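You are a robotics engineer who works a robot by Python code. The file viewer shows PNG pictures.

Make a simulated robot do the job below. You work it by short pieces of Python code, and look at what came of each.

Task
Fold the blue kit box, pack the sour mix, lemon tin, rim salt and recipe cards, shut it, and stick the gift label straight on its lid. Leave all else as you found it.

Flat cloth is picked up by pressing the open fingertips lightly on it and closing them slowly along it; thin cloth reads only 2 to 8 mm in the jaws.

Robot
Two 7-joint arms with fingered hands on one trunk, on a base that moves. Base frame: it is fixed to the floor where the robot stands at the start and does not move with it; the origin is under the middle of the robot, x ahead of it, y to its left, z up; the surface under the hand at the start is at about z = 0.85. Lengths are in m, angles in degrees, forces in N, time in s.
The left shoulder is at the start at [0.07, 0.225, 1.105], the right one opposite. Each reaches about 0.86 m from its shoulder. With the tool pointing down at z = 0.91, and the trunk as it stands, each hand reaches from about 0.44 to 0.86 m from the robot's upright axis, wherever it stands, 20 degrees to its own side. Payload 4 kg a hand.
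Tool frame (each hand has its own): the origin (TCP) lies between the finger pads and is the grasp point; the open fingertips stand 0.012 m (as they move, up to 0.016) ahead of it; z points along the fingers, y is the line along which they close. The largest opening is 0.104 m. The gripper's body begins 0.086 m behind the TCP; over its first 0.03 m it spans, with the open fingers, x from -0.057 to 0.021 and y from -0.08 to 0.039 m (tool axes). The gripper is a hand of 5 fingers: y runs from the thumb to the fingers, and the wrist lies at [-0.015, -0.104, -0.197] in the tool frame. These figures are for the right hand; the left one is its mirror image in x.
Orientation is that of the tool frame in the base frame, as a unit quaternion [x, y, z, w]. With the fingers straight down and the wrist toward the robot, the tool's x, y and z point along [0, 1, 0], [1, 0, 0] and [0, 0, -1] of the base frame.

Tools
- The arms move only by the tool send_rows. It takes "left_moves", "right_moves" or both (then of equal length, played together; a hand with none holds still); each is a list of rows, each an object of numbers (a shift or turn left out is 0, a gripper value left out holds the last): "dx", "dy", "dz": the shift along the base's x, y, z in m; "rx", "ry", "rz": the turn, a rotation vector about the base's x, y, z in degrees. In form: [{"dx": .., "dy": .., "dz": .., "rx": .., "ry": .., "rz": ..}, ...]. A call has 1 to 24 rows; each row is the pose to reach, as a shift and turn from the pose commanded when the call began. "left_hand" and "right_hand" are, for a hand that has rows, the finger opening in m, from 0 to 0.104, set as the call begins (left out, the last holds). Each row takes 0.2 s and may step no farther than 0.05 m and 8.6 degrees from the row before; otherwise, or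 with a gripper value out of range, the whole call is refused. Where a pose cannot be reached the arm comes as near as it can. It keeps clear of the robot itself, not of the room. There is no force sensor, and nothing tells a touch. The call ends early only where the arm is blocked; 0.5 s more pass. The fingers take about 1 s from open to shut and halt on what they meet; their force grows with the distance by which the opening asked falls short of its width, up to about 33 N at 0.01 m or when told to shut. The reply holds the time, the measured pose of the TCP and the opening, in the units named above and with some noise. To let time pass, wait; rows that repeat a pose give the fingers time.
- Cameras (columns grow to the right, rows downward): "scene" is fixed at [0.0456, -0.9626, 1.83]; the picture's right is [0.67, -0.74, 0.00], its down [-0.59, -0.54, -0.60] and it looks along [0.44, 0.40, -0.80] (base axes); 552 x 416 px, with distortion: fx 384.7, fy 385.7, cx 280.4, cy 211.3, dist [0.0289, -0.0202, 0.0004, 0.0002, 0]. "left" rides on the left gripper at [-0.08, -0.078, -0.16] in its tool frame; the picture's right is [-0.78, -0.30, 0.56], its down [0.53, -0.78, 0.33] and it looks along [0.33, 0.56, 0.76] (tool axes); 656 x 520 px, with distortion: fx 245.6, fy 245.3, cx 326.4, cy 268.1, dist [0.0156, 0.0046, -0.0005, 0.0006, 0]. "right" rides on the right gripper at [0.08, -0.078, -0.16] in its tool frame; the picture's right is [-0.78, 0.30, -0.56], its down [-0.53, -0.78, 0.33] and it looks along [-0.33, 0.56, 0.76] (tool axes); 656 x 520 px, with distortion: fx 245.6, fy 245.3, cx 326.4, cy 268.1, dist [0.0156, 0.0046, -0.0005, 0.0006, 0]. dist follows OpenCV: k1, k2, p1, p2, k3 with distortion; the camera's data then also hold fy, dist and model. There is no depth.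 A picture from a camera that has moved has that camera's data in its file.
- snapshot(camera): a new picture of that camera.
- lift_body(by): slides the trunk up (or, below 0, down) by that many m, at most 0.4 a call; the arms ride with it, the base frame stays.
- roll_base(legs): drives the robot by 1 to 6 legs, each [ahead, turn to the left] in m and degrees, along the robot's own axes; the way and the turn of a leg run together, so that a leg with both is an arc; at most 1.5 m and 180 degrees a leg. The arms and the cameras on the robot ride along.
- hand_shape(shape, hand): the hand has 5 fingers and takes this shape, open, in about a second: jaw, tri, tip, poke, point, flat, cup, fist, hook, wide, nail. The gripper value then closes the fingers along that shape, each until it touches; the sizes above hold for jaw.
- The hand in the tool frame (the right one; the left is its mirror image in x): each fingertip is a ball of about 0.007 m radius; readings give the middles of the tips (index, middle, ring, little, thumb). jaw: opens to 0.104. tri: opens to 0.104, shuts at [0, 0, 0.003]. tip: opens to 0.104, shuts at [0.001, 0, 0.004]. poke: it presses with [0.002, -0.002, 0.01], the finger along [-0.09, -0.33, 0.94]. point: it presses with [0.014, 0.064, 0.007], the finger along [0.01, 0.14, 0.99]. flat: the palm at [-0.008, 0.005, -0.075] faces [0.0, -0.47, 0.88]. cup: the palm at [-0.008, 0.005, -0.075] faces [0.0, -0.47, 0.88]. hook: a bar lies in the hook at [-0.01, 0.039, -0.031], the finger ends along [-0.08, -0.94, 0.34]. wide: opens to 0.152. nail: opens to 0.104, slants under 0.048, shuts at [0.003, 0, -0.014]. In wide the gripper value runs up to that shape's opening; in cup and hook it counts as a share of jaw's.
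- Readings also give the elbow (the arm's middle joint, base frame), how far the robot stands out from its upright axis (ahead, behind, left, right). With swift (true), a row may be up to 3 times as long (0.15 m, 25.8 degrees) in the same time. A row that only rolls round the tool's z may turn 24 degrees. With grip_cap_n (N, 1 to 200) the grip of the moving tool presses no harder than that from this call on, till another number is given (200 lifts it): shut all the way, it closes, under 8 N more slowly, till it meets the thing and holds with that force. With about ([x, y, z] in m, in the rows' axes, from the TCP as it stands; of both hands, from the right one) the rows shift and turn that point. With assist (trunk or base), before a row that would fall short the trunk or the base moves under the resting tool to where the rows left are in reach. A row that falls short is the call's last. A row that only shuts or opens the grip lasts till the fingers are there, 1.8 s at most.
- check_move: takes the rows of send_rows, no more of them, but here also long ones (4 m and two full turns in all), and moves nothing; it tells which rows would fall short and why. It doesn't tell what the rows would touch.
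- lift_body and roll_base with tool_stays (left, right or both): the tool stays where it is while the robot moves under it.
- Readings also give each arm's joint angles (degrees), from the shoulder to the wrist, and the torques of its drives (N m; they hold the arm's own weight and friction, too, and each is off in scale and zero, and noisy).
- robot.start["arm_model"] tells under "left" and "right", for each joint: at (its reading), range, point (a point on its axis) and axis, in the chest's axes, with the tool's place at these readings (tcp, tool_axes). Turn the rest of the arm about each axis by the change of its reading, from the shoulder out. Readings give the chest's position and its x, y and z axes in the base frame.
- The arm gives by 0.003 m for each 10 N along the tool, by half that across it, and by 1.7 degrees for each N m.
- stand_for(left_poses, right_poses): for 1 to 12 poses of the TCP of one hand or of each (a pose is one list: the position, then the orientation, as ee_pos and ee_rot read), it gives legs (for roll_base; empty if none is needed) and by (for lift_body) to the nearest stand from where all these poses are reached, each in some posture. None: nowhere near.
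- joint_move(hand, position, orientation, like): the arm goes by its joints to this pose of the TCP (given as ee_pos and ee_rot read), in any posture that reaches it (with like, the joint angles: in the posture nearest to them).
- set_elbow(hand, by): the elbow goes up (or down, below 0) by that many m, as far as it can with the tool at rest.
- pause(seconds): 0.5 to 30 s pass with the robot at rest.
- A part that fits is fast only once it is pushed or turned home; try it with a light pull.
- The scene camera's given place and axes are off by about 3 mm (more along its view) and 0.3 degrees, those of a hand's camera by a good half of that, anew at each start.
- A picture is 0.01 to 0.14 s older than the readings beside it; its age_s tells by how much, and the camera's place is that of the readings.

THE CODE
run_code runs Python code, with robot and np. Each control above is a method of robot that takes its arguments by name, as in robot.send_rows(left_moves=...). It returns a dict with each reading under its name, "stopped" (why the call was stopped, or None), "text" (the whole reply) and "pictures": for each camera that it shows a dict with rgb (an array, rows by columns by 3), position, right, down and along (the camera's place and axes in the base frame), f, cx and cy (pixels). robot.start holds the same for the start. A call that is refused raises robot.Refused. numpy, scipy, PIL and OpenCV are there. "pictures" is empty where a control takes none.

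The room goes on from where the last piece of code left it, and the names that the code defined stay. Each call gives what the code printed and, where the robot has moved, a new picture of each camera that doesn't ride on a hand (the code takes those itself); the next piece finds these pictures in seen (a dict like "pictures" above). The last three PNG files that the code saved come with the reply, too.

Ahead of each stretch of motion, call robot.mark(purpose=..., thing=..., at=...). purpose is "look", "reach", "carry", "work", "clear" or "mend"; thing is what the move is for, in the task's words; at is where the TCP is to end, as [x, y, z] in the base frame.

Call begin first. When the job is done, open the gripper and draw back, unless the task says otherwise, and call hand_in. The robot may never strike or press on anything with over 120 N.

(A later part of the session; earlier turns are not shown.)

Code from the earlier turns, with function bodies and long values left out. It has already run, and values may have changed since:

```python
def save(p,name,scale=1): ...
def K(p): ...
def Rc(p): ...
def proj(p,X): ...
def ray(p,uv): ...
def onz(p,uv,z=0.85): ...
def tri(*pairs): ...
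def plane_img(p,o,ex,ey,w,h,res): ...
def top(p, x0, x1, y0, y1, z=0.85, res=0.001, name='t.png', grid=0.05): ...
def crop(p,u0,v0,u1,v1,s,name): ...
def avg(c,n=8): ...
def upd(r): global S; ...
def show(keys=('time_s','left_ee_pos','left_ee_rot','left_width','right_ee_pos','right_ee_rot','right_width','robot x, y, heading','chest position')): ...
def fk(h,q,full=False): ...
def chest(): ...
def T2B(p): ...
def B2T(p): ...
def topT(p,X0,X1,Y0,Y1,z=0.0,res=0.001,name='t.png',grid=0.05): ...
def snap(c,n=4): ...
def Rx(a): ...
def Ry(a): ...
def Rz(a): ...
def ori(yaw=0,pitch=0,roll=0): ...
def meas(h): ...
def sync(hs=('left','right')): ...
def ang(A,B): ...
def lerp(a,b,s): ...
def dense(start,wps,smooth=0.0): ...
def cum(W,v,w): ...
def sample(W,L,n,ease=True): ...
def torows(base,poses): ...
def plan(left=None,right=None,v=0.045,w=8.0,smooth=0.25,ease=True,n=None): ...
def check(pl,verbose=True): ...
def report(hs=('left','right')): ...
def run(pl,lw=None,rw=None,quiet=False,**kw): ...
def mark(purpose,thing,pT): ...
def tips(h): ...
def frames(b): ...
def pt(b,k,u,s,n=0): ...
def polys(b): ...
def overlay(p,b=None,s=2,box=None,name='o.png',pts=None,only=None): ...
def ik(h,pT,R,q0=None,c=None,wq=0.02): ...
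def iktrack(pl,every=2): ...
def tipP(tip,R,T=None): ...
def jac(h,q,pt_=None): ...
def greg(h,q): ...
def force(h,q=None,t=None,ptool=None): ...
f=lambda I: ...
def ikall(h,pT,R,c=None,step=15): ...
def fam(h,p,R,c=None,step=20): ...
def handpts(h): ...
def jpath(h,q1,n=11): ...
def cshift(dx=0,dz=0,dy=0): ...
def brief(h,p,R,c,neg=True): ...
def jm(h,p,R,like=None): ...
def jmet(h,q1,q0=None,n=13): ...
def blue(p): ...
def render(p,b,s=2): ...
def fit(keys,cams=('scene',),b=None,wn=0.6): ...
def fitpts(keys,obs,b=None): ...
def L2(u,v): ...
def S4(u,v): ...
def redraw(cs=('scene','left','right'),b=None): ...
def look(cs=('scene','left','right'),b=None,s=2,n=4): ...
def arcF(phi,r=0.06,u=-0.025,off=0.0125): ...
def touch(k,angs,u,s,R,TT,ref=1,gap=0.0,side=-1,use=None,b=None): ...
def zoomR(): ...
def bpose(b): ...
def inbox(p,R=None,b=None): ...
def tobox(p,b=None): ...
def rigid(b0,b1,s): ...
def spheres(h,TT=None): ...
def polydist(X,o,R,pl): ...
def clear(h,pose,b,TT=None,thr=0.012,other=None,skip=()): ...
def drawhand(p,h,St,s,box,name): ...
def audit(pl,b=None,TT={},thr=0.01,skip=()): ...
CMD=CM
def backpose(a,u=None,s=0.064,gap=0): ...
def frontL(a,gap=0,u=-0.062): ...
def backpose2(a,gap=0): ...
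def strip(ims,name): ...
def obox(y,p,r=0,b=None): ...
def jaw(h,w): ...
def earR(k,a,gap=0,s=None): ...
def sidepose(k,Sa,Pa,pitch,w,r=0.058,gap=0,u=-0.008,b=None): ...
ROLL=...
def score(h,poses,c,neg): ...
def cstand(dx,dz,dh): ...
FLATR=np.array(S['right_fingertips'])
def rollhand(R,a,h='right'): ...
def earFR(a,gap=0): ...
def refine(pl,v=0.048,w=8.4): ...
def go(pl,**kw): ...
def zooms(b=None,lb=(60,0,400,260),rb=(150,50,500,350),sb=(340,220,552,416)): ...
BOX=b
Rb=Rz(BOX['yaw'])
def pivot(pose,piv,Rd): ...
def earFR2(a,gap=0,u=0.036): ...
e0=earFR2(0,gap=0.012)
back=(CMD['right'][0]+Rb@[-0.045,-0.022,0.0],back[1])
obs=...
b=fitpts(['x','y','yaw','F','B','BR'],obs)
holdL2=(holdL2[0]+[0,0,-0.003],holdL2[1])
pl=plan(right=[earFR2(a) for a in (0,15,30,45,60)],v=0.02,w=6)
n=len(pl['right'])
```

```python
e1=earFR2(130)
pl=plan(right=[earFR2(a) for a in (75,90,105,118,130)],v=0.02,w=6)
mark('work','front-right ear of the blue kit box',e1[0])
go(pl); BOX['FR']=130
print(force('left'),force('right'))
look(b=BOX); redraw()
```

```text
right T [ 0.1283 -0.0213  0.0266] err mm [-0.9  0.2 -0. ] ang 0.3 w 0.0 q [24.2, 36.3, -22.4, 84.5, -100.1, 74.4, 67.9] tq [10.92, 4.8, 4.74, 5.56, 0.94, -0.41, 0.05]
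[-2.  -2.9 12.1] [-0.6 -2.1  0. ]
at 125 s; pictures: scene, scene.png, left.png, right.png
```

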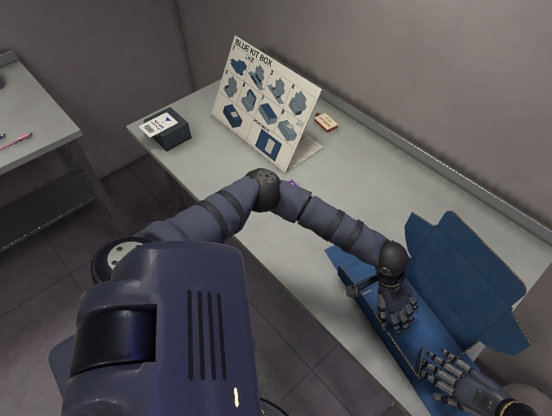

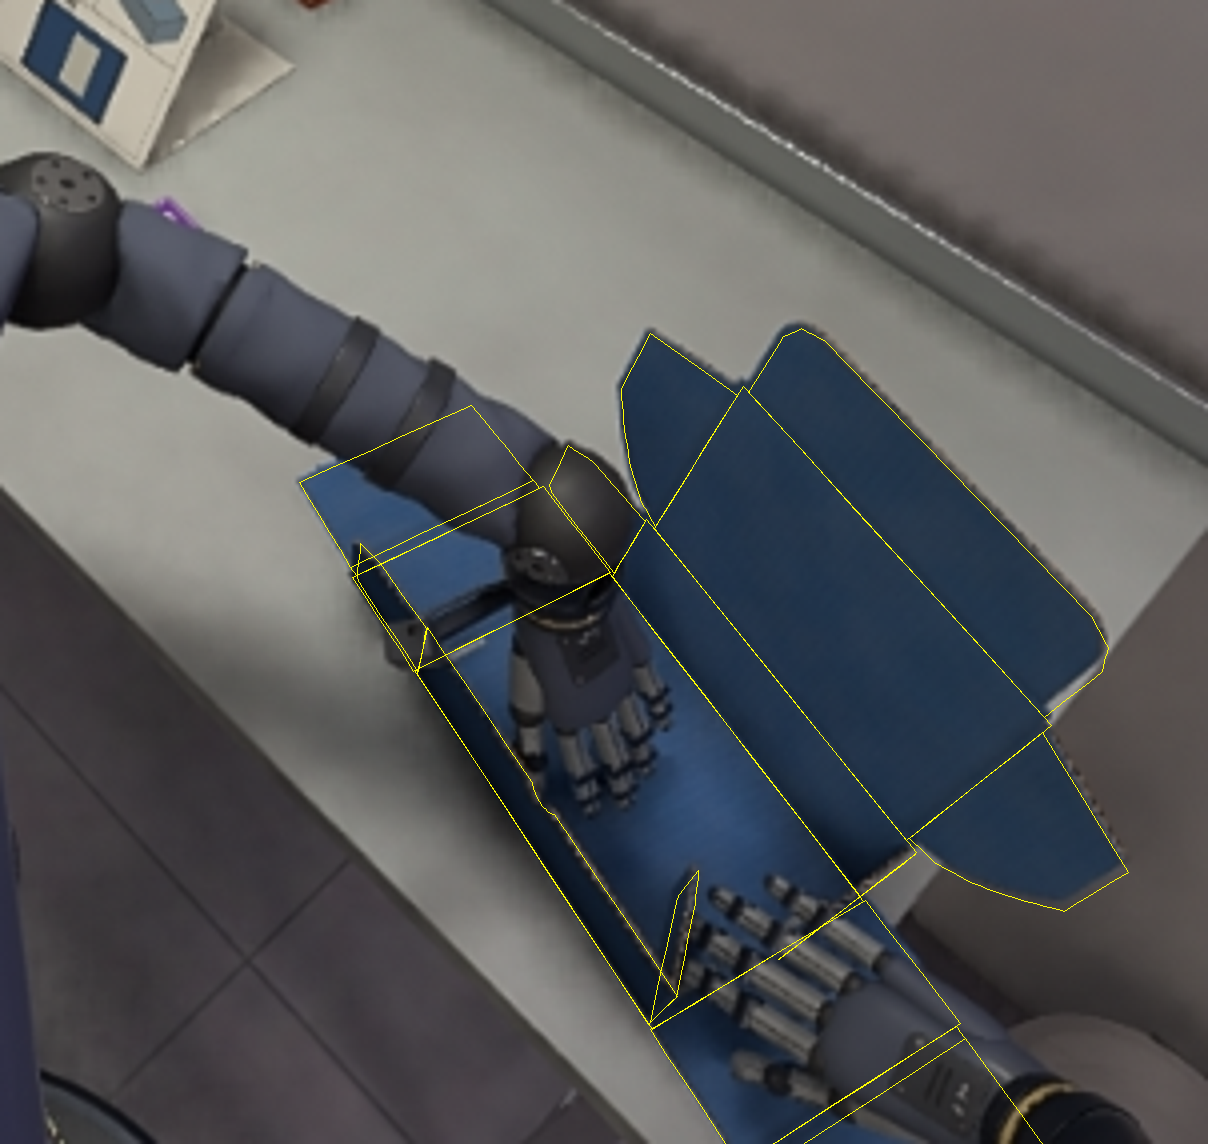

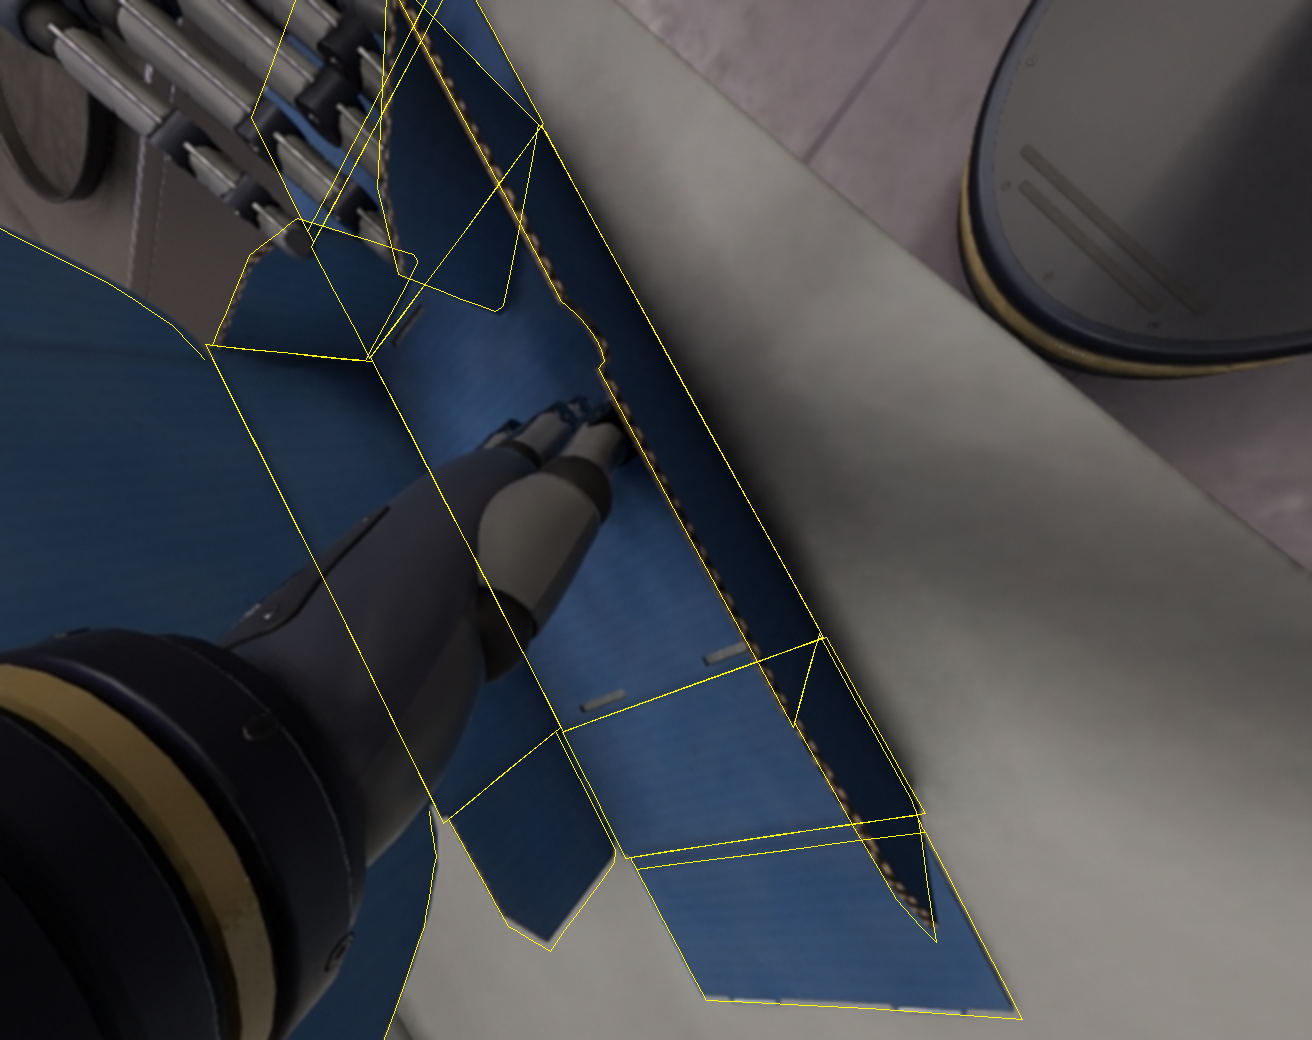

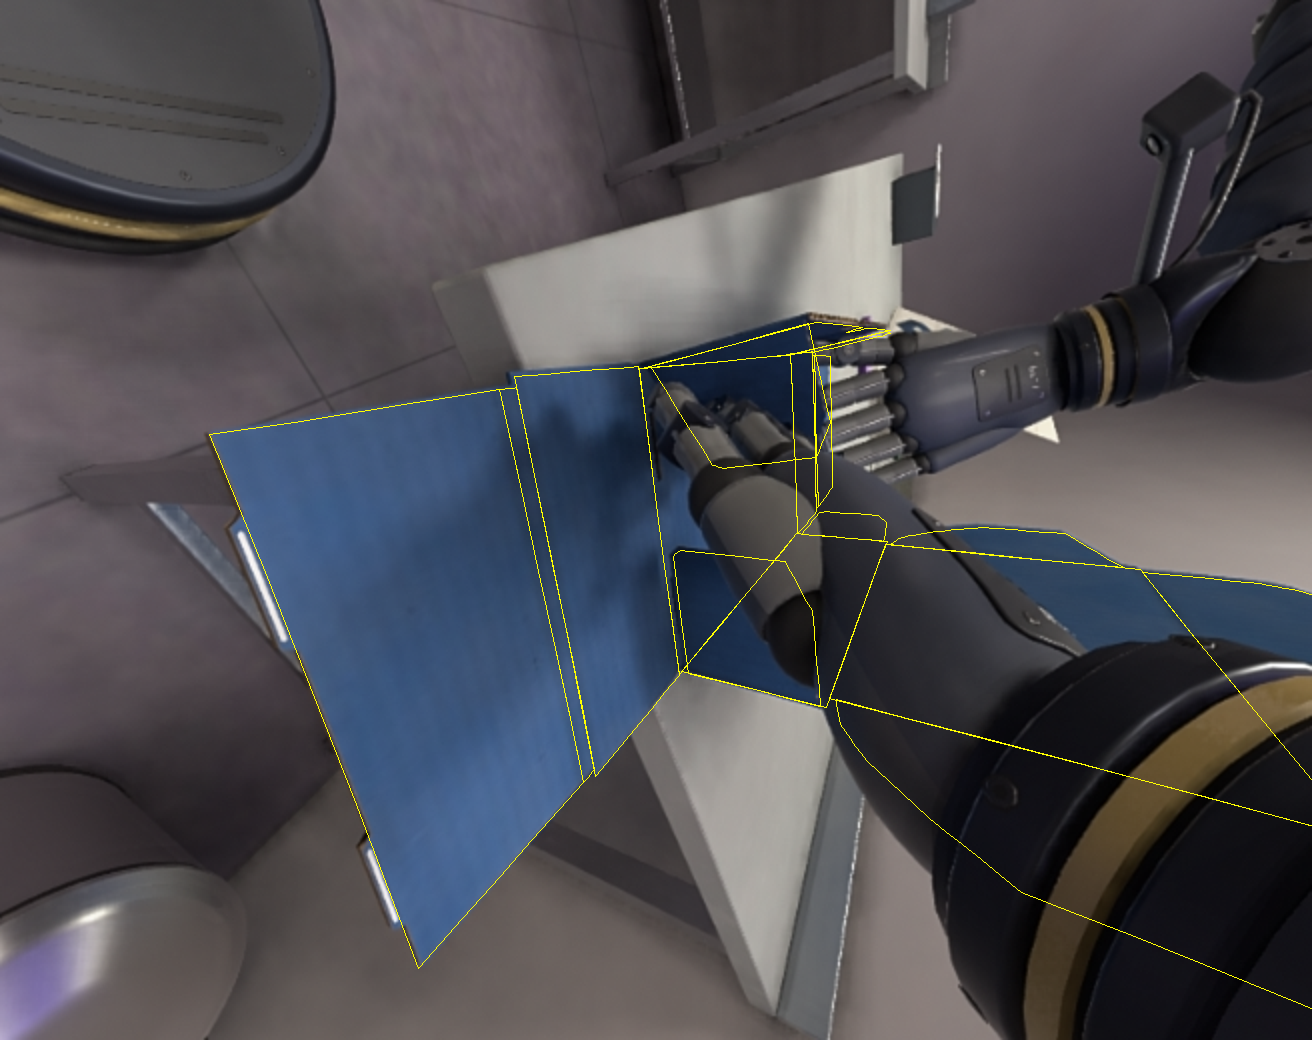

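```python
BOX.update(FR=88)
bR=dict(BOX,F=88)
poses=[]
for Sa,Pa,pi,w in ROLL:
    ps=sidepose('R',Sa,Pa,pi,w,b=bR); poses.append(ps)
    bb=dict(bR,SR=Sa,PR=Pa,IR=Pa)
    print(Sa,Pa,pi,w,np.round(tobox(ps[0]),3),clear('right',ps,bb,jaw('right',w),0.012,(CMD['left'],None)))
```

```text
0 0 72 0.075 [-0.008 -0.287 -0.048] {'IR': ('link', -9)}
10 4 68 0.075 [-0.008 -0.289 -0.013] {'IR': ('link', -10)}
22 9 62 0.075 [-0.008 -0.279  0.029] {'IR': ('link', -8)}
36 14 56 0.075 [-0.008 -0.255  0.068] {'IR': ('link', -4)}
50 20 50 0.075 [-0.008 -0.219  0.096] {'IR': ('mid', 0)}
64 26 44 0.075 [-0.008 -0.177  0.108] {'IR': ('mid', 0)}
78 32 39 0.075 [-0.008 -0.136  0.103] {'IR': ('mid', 0)}
88 38 35 0.075 [-0.008 -0.11   0.089] {'FR': ('thumb', 12), 'SR': ('thumb', 10), 'IR': ('mid', 0)}
90 45 30 0.075 [-0.008 -0.103  0.076] {'FR': ('thumb', 8), 'BR': ('thumb', 11), 'SR': ('thumb', 7), 'IR': ('mid', 0)}
90 57 15 0.066 [-0.008 -0.103  0.063] {'FR': ('thumb', 8), 'BR': ('thumb', 11), 'SR': ('thumb', 8), 'IR': ('mid', 0)}
90 68 3 0.054 [-0.008 -0.107  0.05 ] {'FR': ('link', 7), 'BR': ('link', 10), 'SR': ('link', 7), 'PR': ('link', 9), 'IR': ('mid', 0)}
90 80 -3 0.03 [-0.008 -0.112  0.036] {'FR': ('link', 2), 'BR': ('link', 6), 'SR': ('link', -1), 'PR': ('link', -1), 'IR': ('mid', 0)}
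90 90 0 0.01 [-0.008 -0.122  0.027] {'FR': ('thumb', 2), 'BR': ('link', 6), 'SR': ('thumb', 1), 'PR': ('link', 5), 'IR': ('idx', 0)}
at 125 s; pictures: none, as the robot has not moved
```

```python
Rb=Rz(BOX['yaw'])
r1=earFR2(100); r2=earFR2(84,gap=0.004)
pre=(inbox([-0.008,-0.335,-0.052]),poses[0][1])
# flat hand drawn back to beyond the panel's end
Rm=obox(90,35)
out1=tipP(inbox([-0.02,-0.215,0.045]),rollhand(obox(88,14),-12),FLATR[1])
out2=tipP(inbox([0.0,-0.315,0.045]),Rm,FLATR[1])
plA=plan(right=[r1,r2,out1,out2],v=0.04,w=7)
print(len(plA['right']))
audit(plA,dict(BOX,FR=84))
allp=plA['right']+[pre]+poses
iktrack({'right':allp},1)
print(check({'right':allp})['text'][:900])
```

```text
11
right 0 {'FR': ('link', -8)}
right 1 {'FR': ('link', -9), 'BR': ('lit', 5)}
right 2 {'FR': ('ring', -7)}
right 3 {'FR': ('mid', 7)}
right 0 [  22   37  -21   86 -100   73   70] e 0.0 0.0 elbow [-0.25 -0.18  0.19] wrist [ 0.06 -0.14  0.21]
right 1 [  18   39  -18   89 -101   70   76] e 0.0 0.0 elbow [-0.27 -0.18  0.19] wrist [ 0.04 -0.15  0.2 ]
right 2 [  14   40  -16   91 -101   68   82] e 0.0 0.0 elbow [-0.29 -0.19  0.19] wrist [ 0.02 -0.16  0.2 ]
right 3 [  10   42  -13   93 -100   67   87] e 0.0 0.0 elbow [-0.3  -0.2   0.19] wrist [ 0.01 -0.18  0.2 ]
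right 4 [ 10  43 -10  88 -94  69  85] e 0.0 0.0 elbow [-0.31 -0.2   0.2 ] wrist [ 0.   -0.21  0.19]
right 5 [ 11  43  -8  79 -88  74  82] e 0.0 0.0 elbow [-0.3 -0.2  0.2] wrist [ 0.01 -0.25  0.17]
right 6 [ 15  42  -7  69 -82  81  77] e 0.0 0.0 elbow [-0.29 -0.2   0.2 ] wrist [ 0.01 -0.29  0.15]
right 7 [ 20  41  -6  54 -79  88  70] e 0.0 0.0 elbow [-0.26 -0.2   0.2 ] wrist [ 0.01 -0.33  0.13]
right 8 [ 31  39  -8  32 -79  97  60] e 0.0 0.0 elbow [-0.22 -0.19  0.22] wrist [ 0.01 -0.37  0.1 ]
right 9 [ 44  37 -13   7 -82 102  49] e 5.4 2.3 elbow [-0.17 -0.19  0.26] wrist [ 0.   -0.39  0.09]
right 10 [ 43  38 -12   7 -82 102  49] e 10.6 4.5 elbow [-0.17 -0.19  0.25] wrist [-0.   -0.39  0.09]
right 11 [ 33  32  -6   7 -58 107  49] e 45.9 19.2 elbow [-0.19 -0.16  0.21] wrist [-0.05 -0.33 -0.  ]
right 12 [ 34  28 -12   7 -53 107  49] e 37.6 15.7 elbow [-0.18 -0.14  0.2 ] wrist [-0.03 -0.3  -0.02]
right 13 [ 37  30 -16   7 -51 109  51] e 24.5 10.1 elbow [-0.17 -0.15  0.21] wrist [-0.01 -0.31  0.01]
right 14 [ 42  30 -20   7 -52 112  55] e 6.7 2.7 elbow [-0.16 -0.15  0.23] wrist [ 0.02 -0.32  0.04]
right 15 [ 29  36 -16  42 -48  98  72] e 0.0 0.0 elbow [-0.22 -0.18  0.2 ] wrist [ 0.04 -0.3   0.09]
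right 16 [ 24  39 -16  61 -50  86  82] e 0.0 0.0 elbow [-0.24 -0.19  0.2 ] wrist [ 0.05 -0.26  0.14]
right 17 [ 24  39 -19  71 -56  77  90] e 0.0 0.0 elbow [-0.24 -0.19  0.2 ] wrist [ 0.07 -0.21  0.18]
right 18 [ 26  37 -24  76 -63  71  96] e 0.0 0.0 elbow [-0.23 -0.18  0.2 ] wrist [ 0.08 -0.17  0.19]
right 19 [ 28  36 -27  77 -68  67  99] e 0.0 0.0 elbow [-0.22 -0.17  0.2 ] wrist [ 0.09 -0.14  0.19]
right 20 [ 29  36 -31  78 -73  66 102] e 0.0 0.0 elbow [-0.21 -0.17  0.2 ] wrist [ 0.09 -0.12  0.19]
right 21 [ 35  37 -38  82 -87  66 116] e 0.0 0.0 elbow [-0.2  -0.17  0.22] wrist [ 0.1  -0.08  0.23]
right 22 [ 40  36 -44  84 -98  69 126] e 0.0 0.0 elbow [-0.18 -0.17  0.23] wrist [ 0.11 -0.05  0.24]
right 23 [  42   35  -48   83 -103   71  129] e 0.0 0.0 elbow [-0.17 -0.17  0.23] wrist [ 0.11 -0.04  0.24]
right 24 [  39   36  -46   82 -100   69  125] e 0.0 0.0 elbow [-0.18 -0.17  0.23] wrist [ 0.11 -0.06  0.22]
right hand would fall short: row 10, 11, 12, 13, 14 (row 10: the arm is stretched; short by 0.008 m and 2.0 degrees; another posture of the arm reaches the last pose; with assist the robot looks for a place from which the rows are in reach)
right fingertips at the last pose, as now bent (base frame): [[0.511, -0.972, 0.901], [0.535, -0.971, 0.894], [0.553, -0.987, 0.9], [0.566, -1.015, 0.913], [0.47, -0.998, 0.923]]
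right hand would fall short: row 10, 11, 12, 13, 14 (row 10: the arm is stretched; short by 0.008 m and 2.0 degrees; another posture of the arm reaches the last pose; with assist the robot looks for a place from which the rows are in reach)
right fingertips at the last pose, as now bent (base frame): [[0.511, -0.972, 0.901], [0.535, -0.971, 0.894], [0.553, -0.987, 0.9], [0.566, -1.015, 0.913], [0.47, -0.998, 0.923]]
at 125 s; pictures: scene
```

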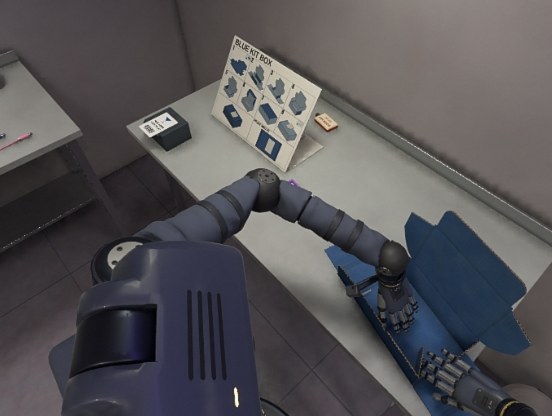

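```python
def sidepose2(k,Sa,Pa,pitch,w,yaw=90,r=0.058,gap=0,u=-0.008,b=None):
    h='right' if k=='R' else 'left'
    return touch('I'+k,{'S'+k:Sa,'P'+k:Pa,'I'+k:Pa},u+0.011,r,obox(yaw if k=='R' else -yaw,pitch,0,b),jaw(h,w),gap=gap,use=[0,1,2],b=b)
YW=[52,54,58,66,76,85,90,90,90,90,90,90,90]
PI=[66,64,60,55,50,44,39,35,30,15,3,-3,0]
poses=[]
for (Sa,Pa,_,w),yw,pi in zip(ROLL,YW,PI):
    ps=sidepose2('R',Sa,Pa,pi,w,yw,b=bR); poses.append(ps)
    bb=dict(bR,SR=Sa,PR=Pa,IR=Pa)
    print(Sa,Pa,pi,w,np.round(tobox(ps[0]),3),clear('right',ps,bb,jaw('right',w),0.012,(CMD['left'],None)))
pre=(poses[0][0]+Rb@[-0.012,-0.04,-0.014],poses[0][1])
out1=tipP(inbox([-0.025,-0.205,0.045]),rollhand(obox(80,12),-14),FLATR[1])
out2=tipP(inbox([-0.01,-0.31,0.04]),obox(56,30),FLATR[1])
plA=plan(right=[r1,r2,out1,out2],v=0.04,w=7)
allp=plA['right']+[pre]+poses
iktrack({'right':allp},1)
print(check({'right':allp},False)['text'][:400])
print(np.round([tobox(t) for t in out2[0]+jaw('right',0.104)@out2[1].T],3))
```

```text
0 0 66 0.075 [-0.019 -0.28  -0.048] {'IR': ('link', -10)}
10 4 64 0.075 [-0.02  -0.281 -0.014] {'IR': ('link', -10)}
22 9 60 0.075 [-0.02  -0.274  0.025] {'IR': ('link', -5)}
36 14 55 0.075 [-0.019 -0.254  0.066] {'IR': ('link', 0)}
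50 20 50 0.075 [-0.015 -0.219  0.096] {'IR': ('idx', 0)}
64 26 44 0.075 [-0.011 -0.177  0.108] {'IR': ('idx', 0)}
78 32 39 0.075 [-0.008 -0.136  0.103] {'IR': ('mid', 0)}
88 38 35 0.075 [-0.008 -0.11   0.089] {'FR': ('thumb', 12), 'SR': ('thumb', 10), 'IR': ('mid', 0)}
90 45 30 0.075 [-0.008 -0.103  0.076] {'FR': ('thumb', 8), 'BR': ('thumb', 11), 'SR': ('thumb', 7), 'IR': ('mid', 0)}
90 57 15 0.066 [-0.008 -0.103  0.063] {'FR': ('thumb', 8), 'BR': ('thumb', 11), 'SR': ('thumb', 8), 'IR': ('mid', 0)}
90 68 3 0.054 [-0.008 -0.107  0.05 ] {'FR': ('link', 7), 'BR': ('link', 10), 'SR': ('link', 7), 'PR': ('link', 9), 'IR': ('mid', 0)}
90 80 -3 0.03 [-0.008 -0.112  0.036] {'FR': ('link', 2), 'BR': ('link', 6), 'SR': ('link', -1), 'PR': ('link', -1), 'IR': ('mid', 0)}
90 90 0 0.01 [-0.008 -0.122  0.027] {'FR': ('thumb', 2), 'BR': ('link', 6), 'SR': ('thumb', 1), 'PR': ('link', 5), 'IR': ('idx', 0)}
right 0 [  22   37  -21   86 -100   73   70] e 0.0 0.0 elbow [-0.25 -0.18  0.19] wrist [ 0.06 -0.14  0.21]
right 1 [  18   39  -18   89 -101   70   76] e 0.0 0.0 elbow [-0.27 -0.18  0.19] wrist [ 0.04 -0.15  0.2 ]
right 2 [  14   40  -16   91 -101   68   81] e 0.0 0.0 elbow [-0.28 -0.19  0.19] wrist [ 0.02 -0.16  0.2 ]
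right 3 [  10   42  -13   93 -101   66   87] e 0.0 0.0 elbow [-0.3  -0.2   0.19] wrist [ 0.01 -0.17  0.2 ]
right 4 [  7  43 -10  93 -98  66  89] e 0.0 0.0 elbow [-0.32 -0.2   0.19] wrist [-0.01 -0.19  0.19]
right 5 [  5  44  -6  90 -93  66  90] e 0.0 0.0 elbow [-0.33 -0.2   0.19] wrist [-0.02 -0.22  0.18]
right 6 [  2  43  -3  88 -89  66  90] e 0.0 0.0 elbow [-0.34 -0.2   0.19] wrist [-0.03 -0.24  0.17]
right 7 [ -1  43   1  86 -85  66  89] e 0.0 0.0 elbow [-0.35 -0.2   0.19] wrist [-0.05 -0.26  0.16]
right 8 [ -4  41   5  83 -82  65  89] e 0.0 0.0 elbow [-0.37 -0.19  0.19] wrist [-0.07 -0.28  0.14]
right 9 [ -7  40   9  81 -78  65  88] e 0.0 0.0 elbow [-0.38 -0.19  0.18] wrist [-0.09 -0.29  0.12]
right 10 [ -9  38  12  79 -75  64  88] e 0.0 0.0 elbow [-0.39 -0.18  0.18] wrist [-0.11 -0.3   0.11]
right 11 [-10  37  15  77 -73  64  87] e 0.0 0.0 elbow [-0.39 -0.17  0.17] wrist [-0.12 -0.31  0.09]
right 12 [-11  36  16  76 -71  64  87] e 0.0 0.0 elbow [-0.4  -0.17  0.17] wrist [-0.13 -0.31  0.09]
right 13 [ 16  23  24  20 -58  95  47] e 0.1 0.0 elbow [-0.26 -0.12  0.15] wrist [-0.12 -0.28 -0.08]
right 14 [ 10  17  24  38 -58  87  53] e 0.0 0.0 elbow [-0.28 -0.09  0.13] wrist [-0.1  -0.25 -0.06]
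right 15 [  5  17  24  53 -59  82  63] e 0.0 0.0 elbow [-0.31 -0.08  0.12] wrist [-0.1  -0.25 -0.02]
right 16 [  2  19  22  67 -62  78  74] e 0.0 0.0 elbow [-0.33 -0.09  0.12] wrist [-0.08 -0.26  0.03]
right 17 [  3  24  17  75 -66  77  85] e 0.0 0.0 elbow [-0.32 -0.11  0.13] wrist [-0.05 -0.26  0.09]
right 18 [  9  27  10  78 -69  80  93] e 0.0 0.0 elbow [-0.3  -0.13  0.15] wrist [-0.   -0.24  0.14]
right 19 [ 17  27   2  77 -74  83  98] e 0.0 0.0 elbow [-0.26 -0.14  0.16] wrist [ 0.05 -0.21  0.18]
right 20 [ 23  25  -5  76 -80  83 100] e 0.0 0.0 elbow [-0.23 -0.13  0.16] wrist [ 0.08 -0.17  0.19]
right 21 [ 23  24  -9  77 -85  80 102] e 0.0 0.0 elbow [-0.22 -0.12  0.16] wrist [ 0.09 -0.14  0.19]
right 22 [ 24  24 -12  78 -89  79 105] e 0.0 0.0 elbow [-0.22 -0.12  0.16] wrist [ 0.09 -0.12  0.19]
right 23 [  28   25  -19   82 -102   79  115] e 0.0 0.0 elbow [-0.2  -0.12  0.18] wrist [ 0.1  -0.08  0.23]
right 24 [  32   25  -25   84 -112   82  122] e 0.0 0.0 elbow [-0.19 -0.12  0.18] wrist [ 0.11 -0.05  0.24]
right 25 [  33   25  -28   83 -116   83  124] e 0.0 0.0 elbow [-0.18 -0.12  0.19] wrist [ 0.11 -0.04  0.24]
right 26 [  31   26  -26   82 -113   81  121] e 0.0 0.0 elbow [-0.19 -0.12  0.18] wrist [ 0.11 -0.06  0.22]
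every row is in reach
right fingertips at the last pose, as now bent (base frame): [[0.511, -0.972, 0.901], [0.535, -0.971, 0.894], [0.553, -0.987, 0.9], [0.566, -1.015, 0.913], [0.47, -0.998, 0.923]]
[[-0.039 -0.326 -0.003]
 [-0.025 -0.335 -0.004]
 [-0.013 -0.345  0.001]
 [-0.004 -0.361  0.017]
 [-0.093 -0.415 -0.062]]
at 125 s; pictures: scene
```

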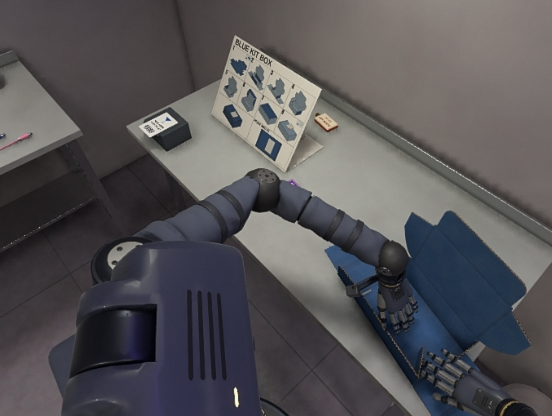

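```python
mark('clear','front-right ear of the blue kit box',out2[0])
go(plA)
mark('reach','right side wall of the blue kit box',pre[0])
upd(robot.hand_shape(shape='jaw',hand='right')); report()
look(b=BOX); redraw()
```

```text
right T [ 0.0015 -0.1785 -0.0298] err mm [-0.3  0.2 -0.2] ang 0.3 w 0.0 q [-11.3, 37.3, 14.4, 76.5, -69.8, 62.7, 87.2] tq [4.56, 10.77, 4.41, 5.48, 0.93, -0.07, -0.03]
left T [0.1483 0.2611 0.0406] err mm [ 0.5 -2.   4.1] ang 1.9 w 0.0 q [74.0, 18.4, -96.7, 81.0, 70.8, -65.2, -29.1] tq [12.98, 0.65, 2.54, -0.27, -0.03, -0.14, -0.07]
right T [ 0.0016 -0.1776 -0.0287] err mm [-0.2  1.   0.9] ang 0.3 w 0.0997 q [-11.2, 37.4, 14.3, 76.5, -69.9, 62.7, 87.2] tq [4.81, 10.64, 4.77, 5.02, 0.89, -0.02, -0.08]
at 129 s; pictures: scene, scene.png, left.png, right.png
```

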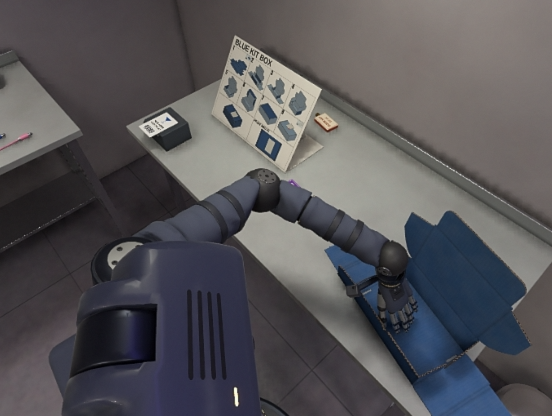

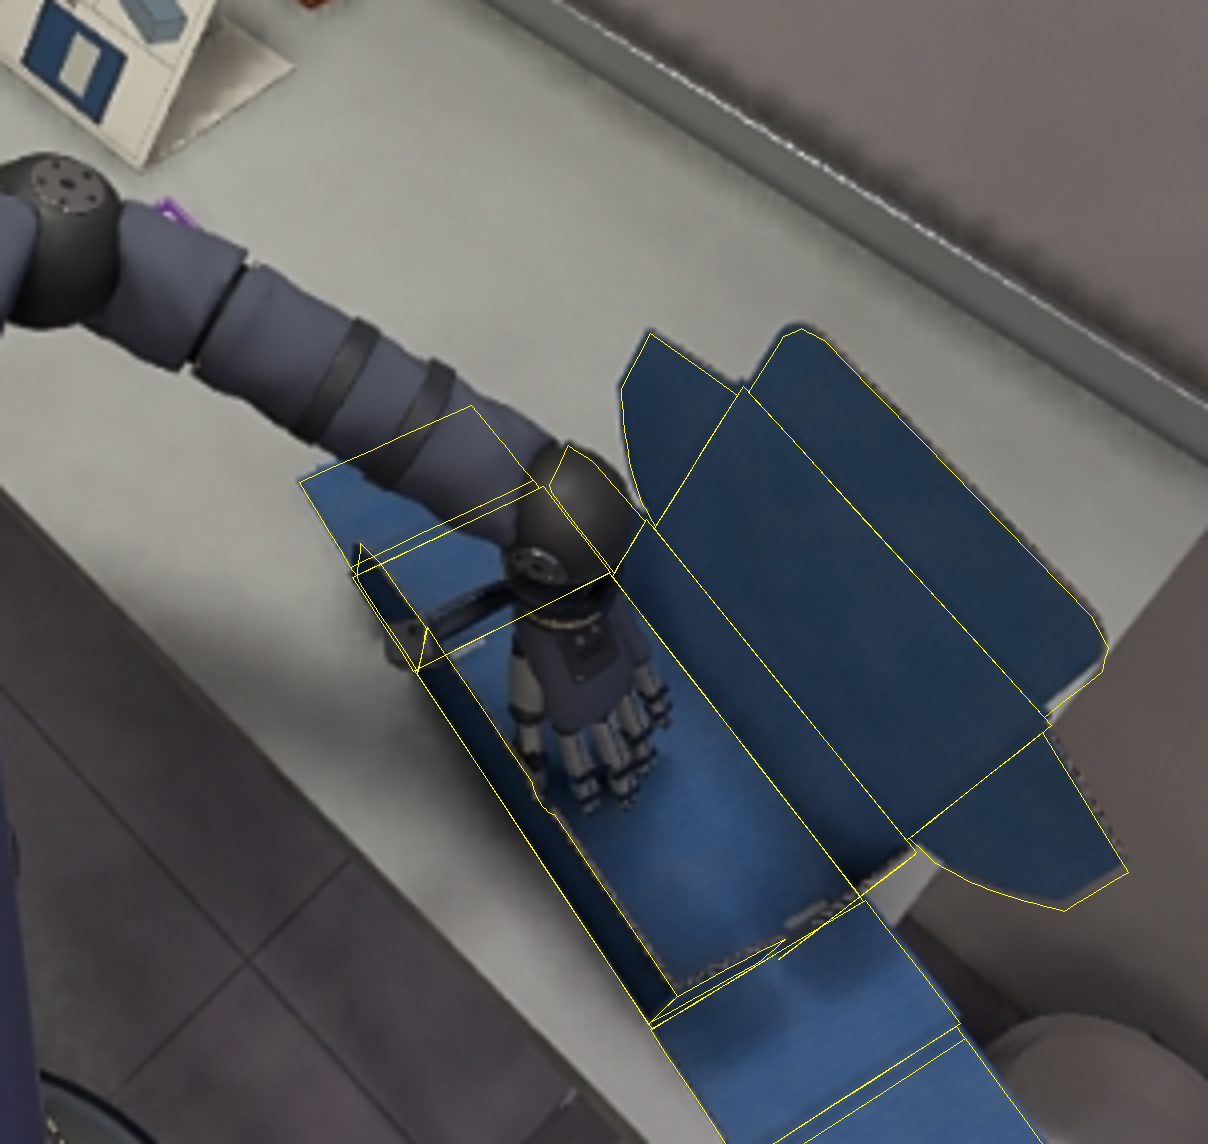

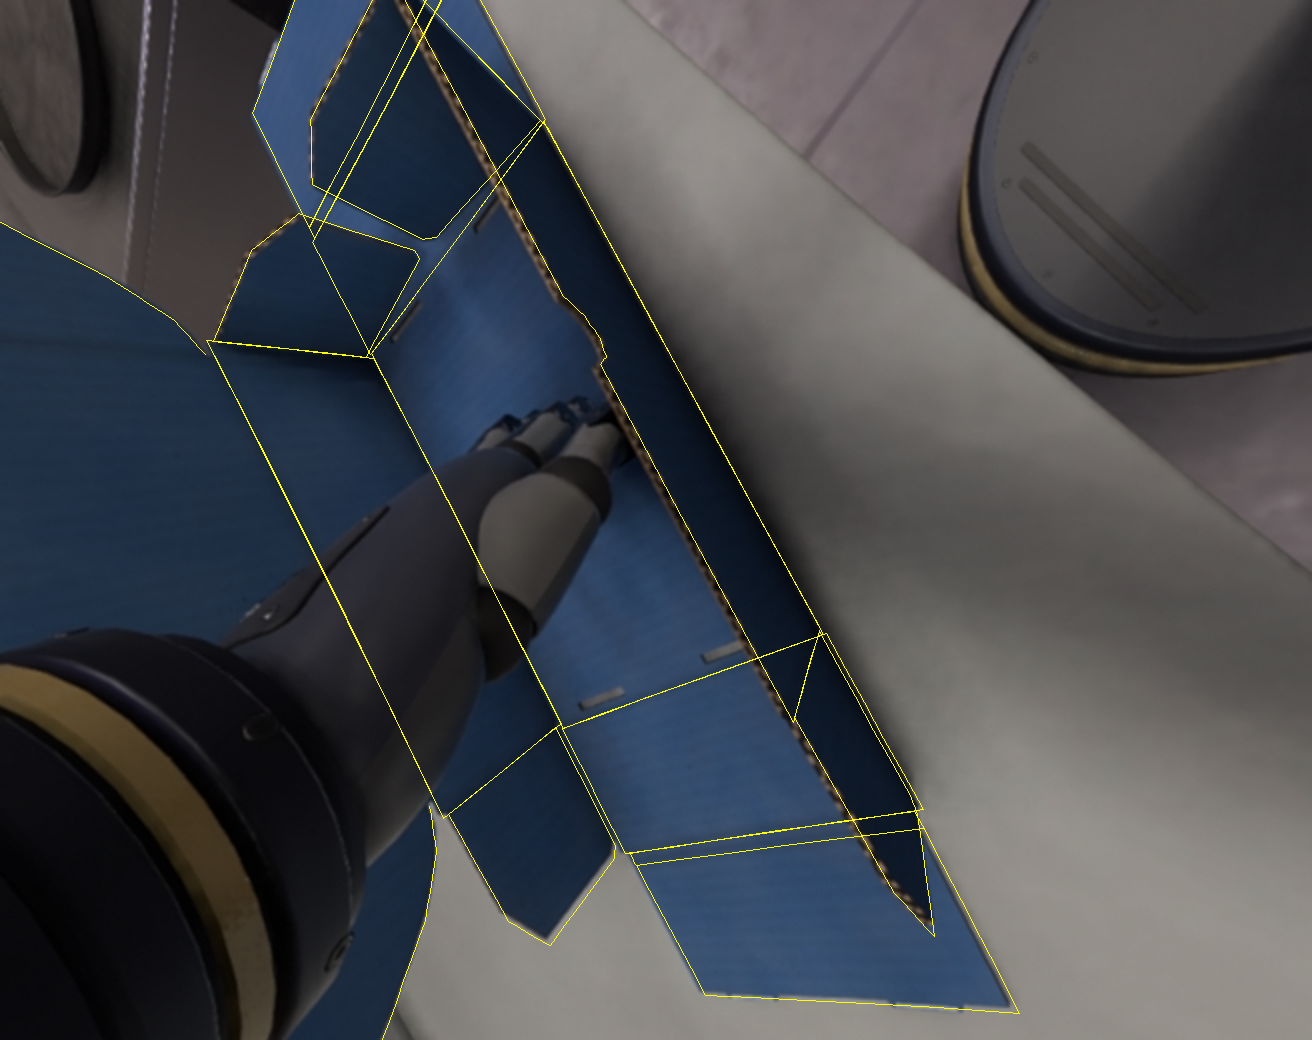

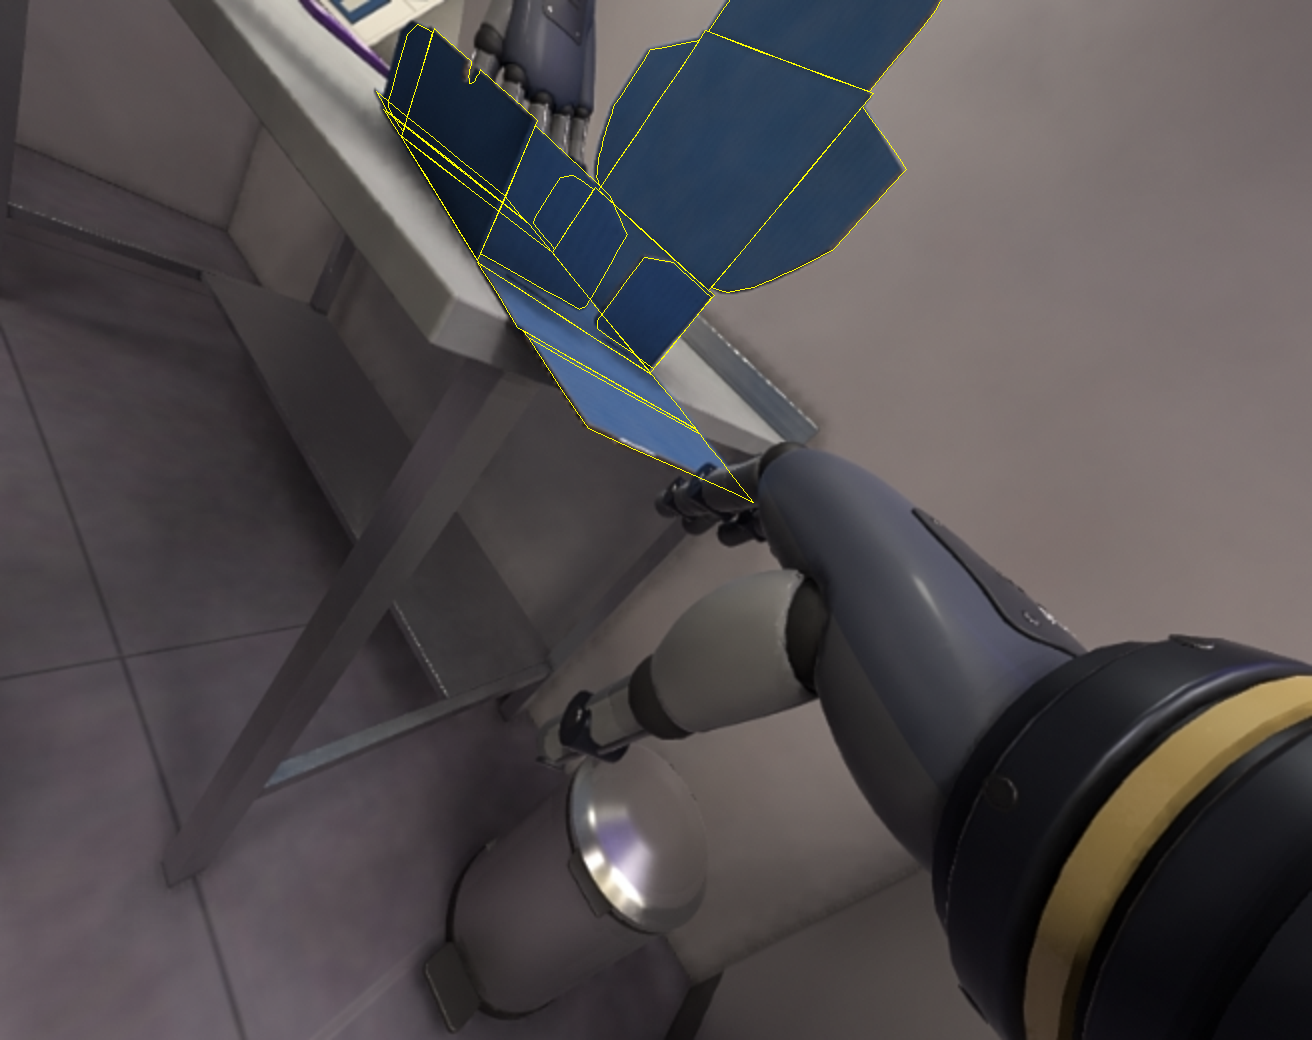

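```python
pl=plan(right=[pre,(poses[0][0]+[0,0,-0.012],poses[0][1])],v=0.04,w=8)
audit(pl,BOX,{'right':jaw('right',0.09)})
mark('reach','right side wall of the blue kit box',poses[0][0])
go(pl,rw=0.075,quiet=True)
pl=plan(right=poses[1:6],v=0.025,w=5)
mark('work','right side wall of the blue kit box',poses[5][0])
go(pl); BOX.update(SR=64,PR=26,IR=26)
print(force('left'),force('right'))
look(b=BOX); redraw()
```

```text
right 4 {'IR': ('link', 5)}
right 5 {'IR': ('link', -5)}
right 6 {'IR': ('link', -9)}
right T [ 0.1036 -0.0027  0.1086] err mm [-1.1  1.   0.3] ang 0.3 w 0.0737 q [17.1, 31.4, -3.7, 78.2, -69.2, 78.5, 97.2] tq [10.54, 6.66, 4.16, 5.95, 1.26, -0.26, -0.11]
[-1.5 -2.8 12. ] [-0.6 -0.6 -0.9]
at 134 s; pictures: scene, scene.png, left.png, right.png
```

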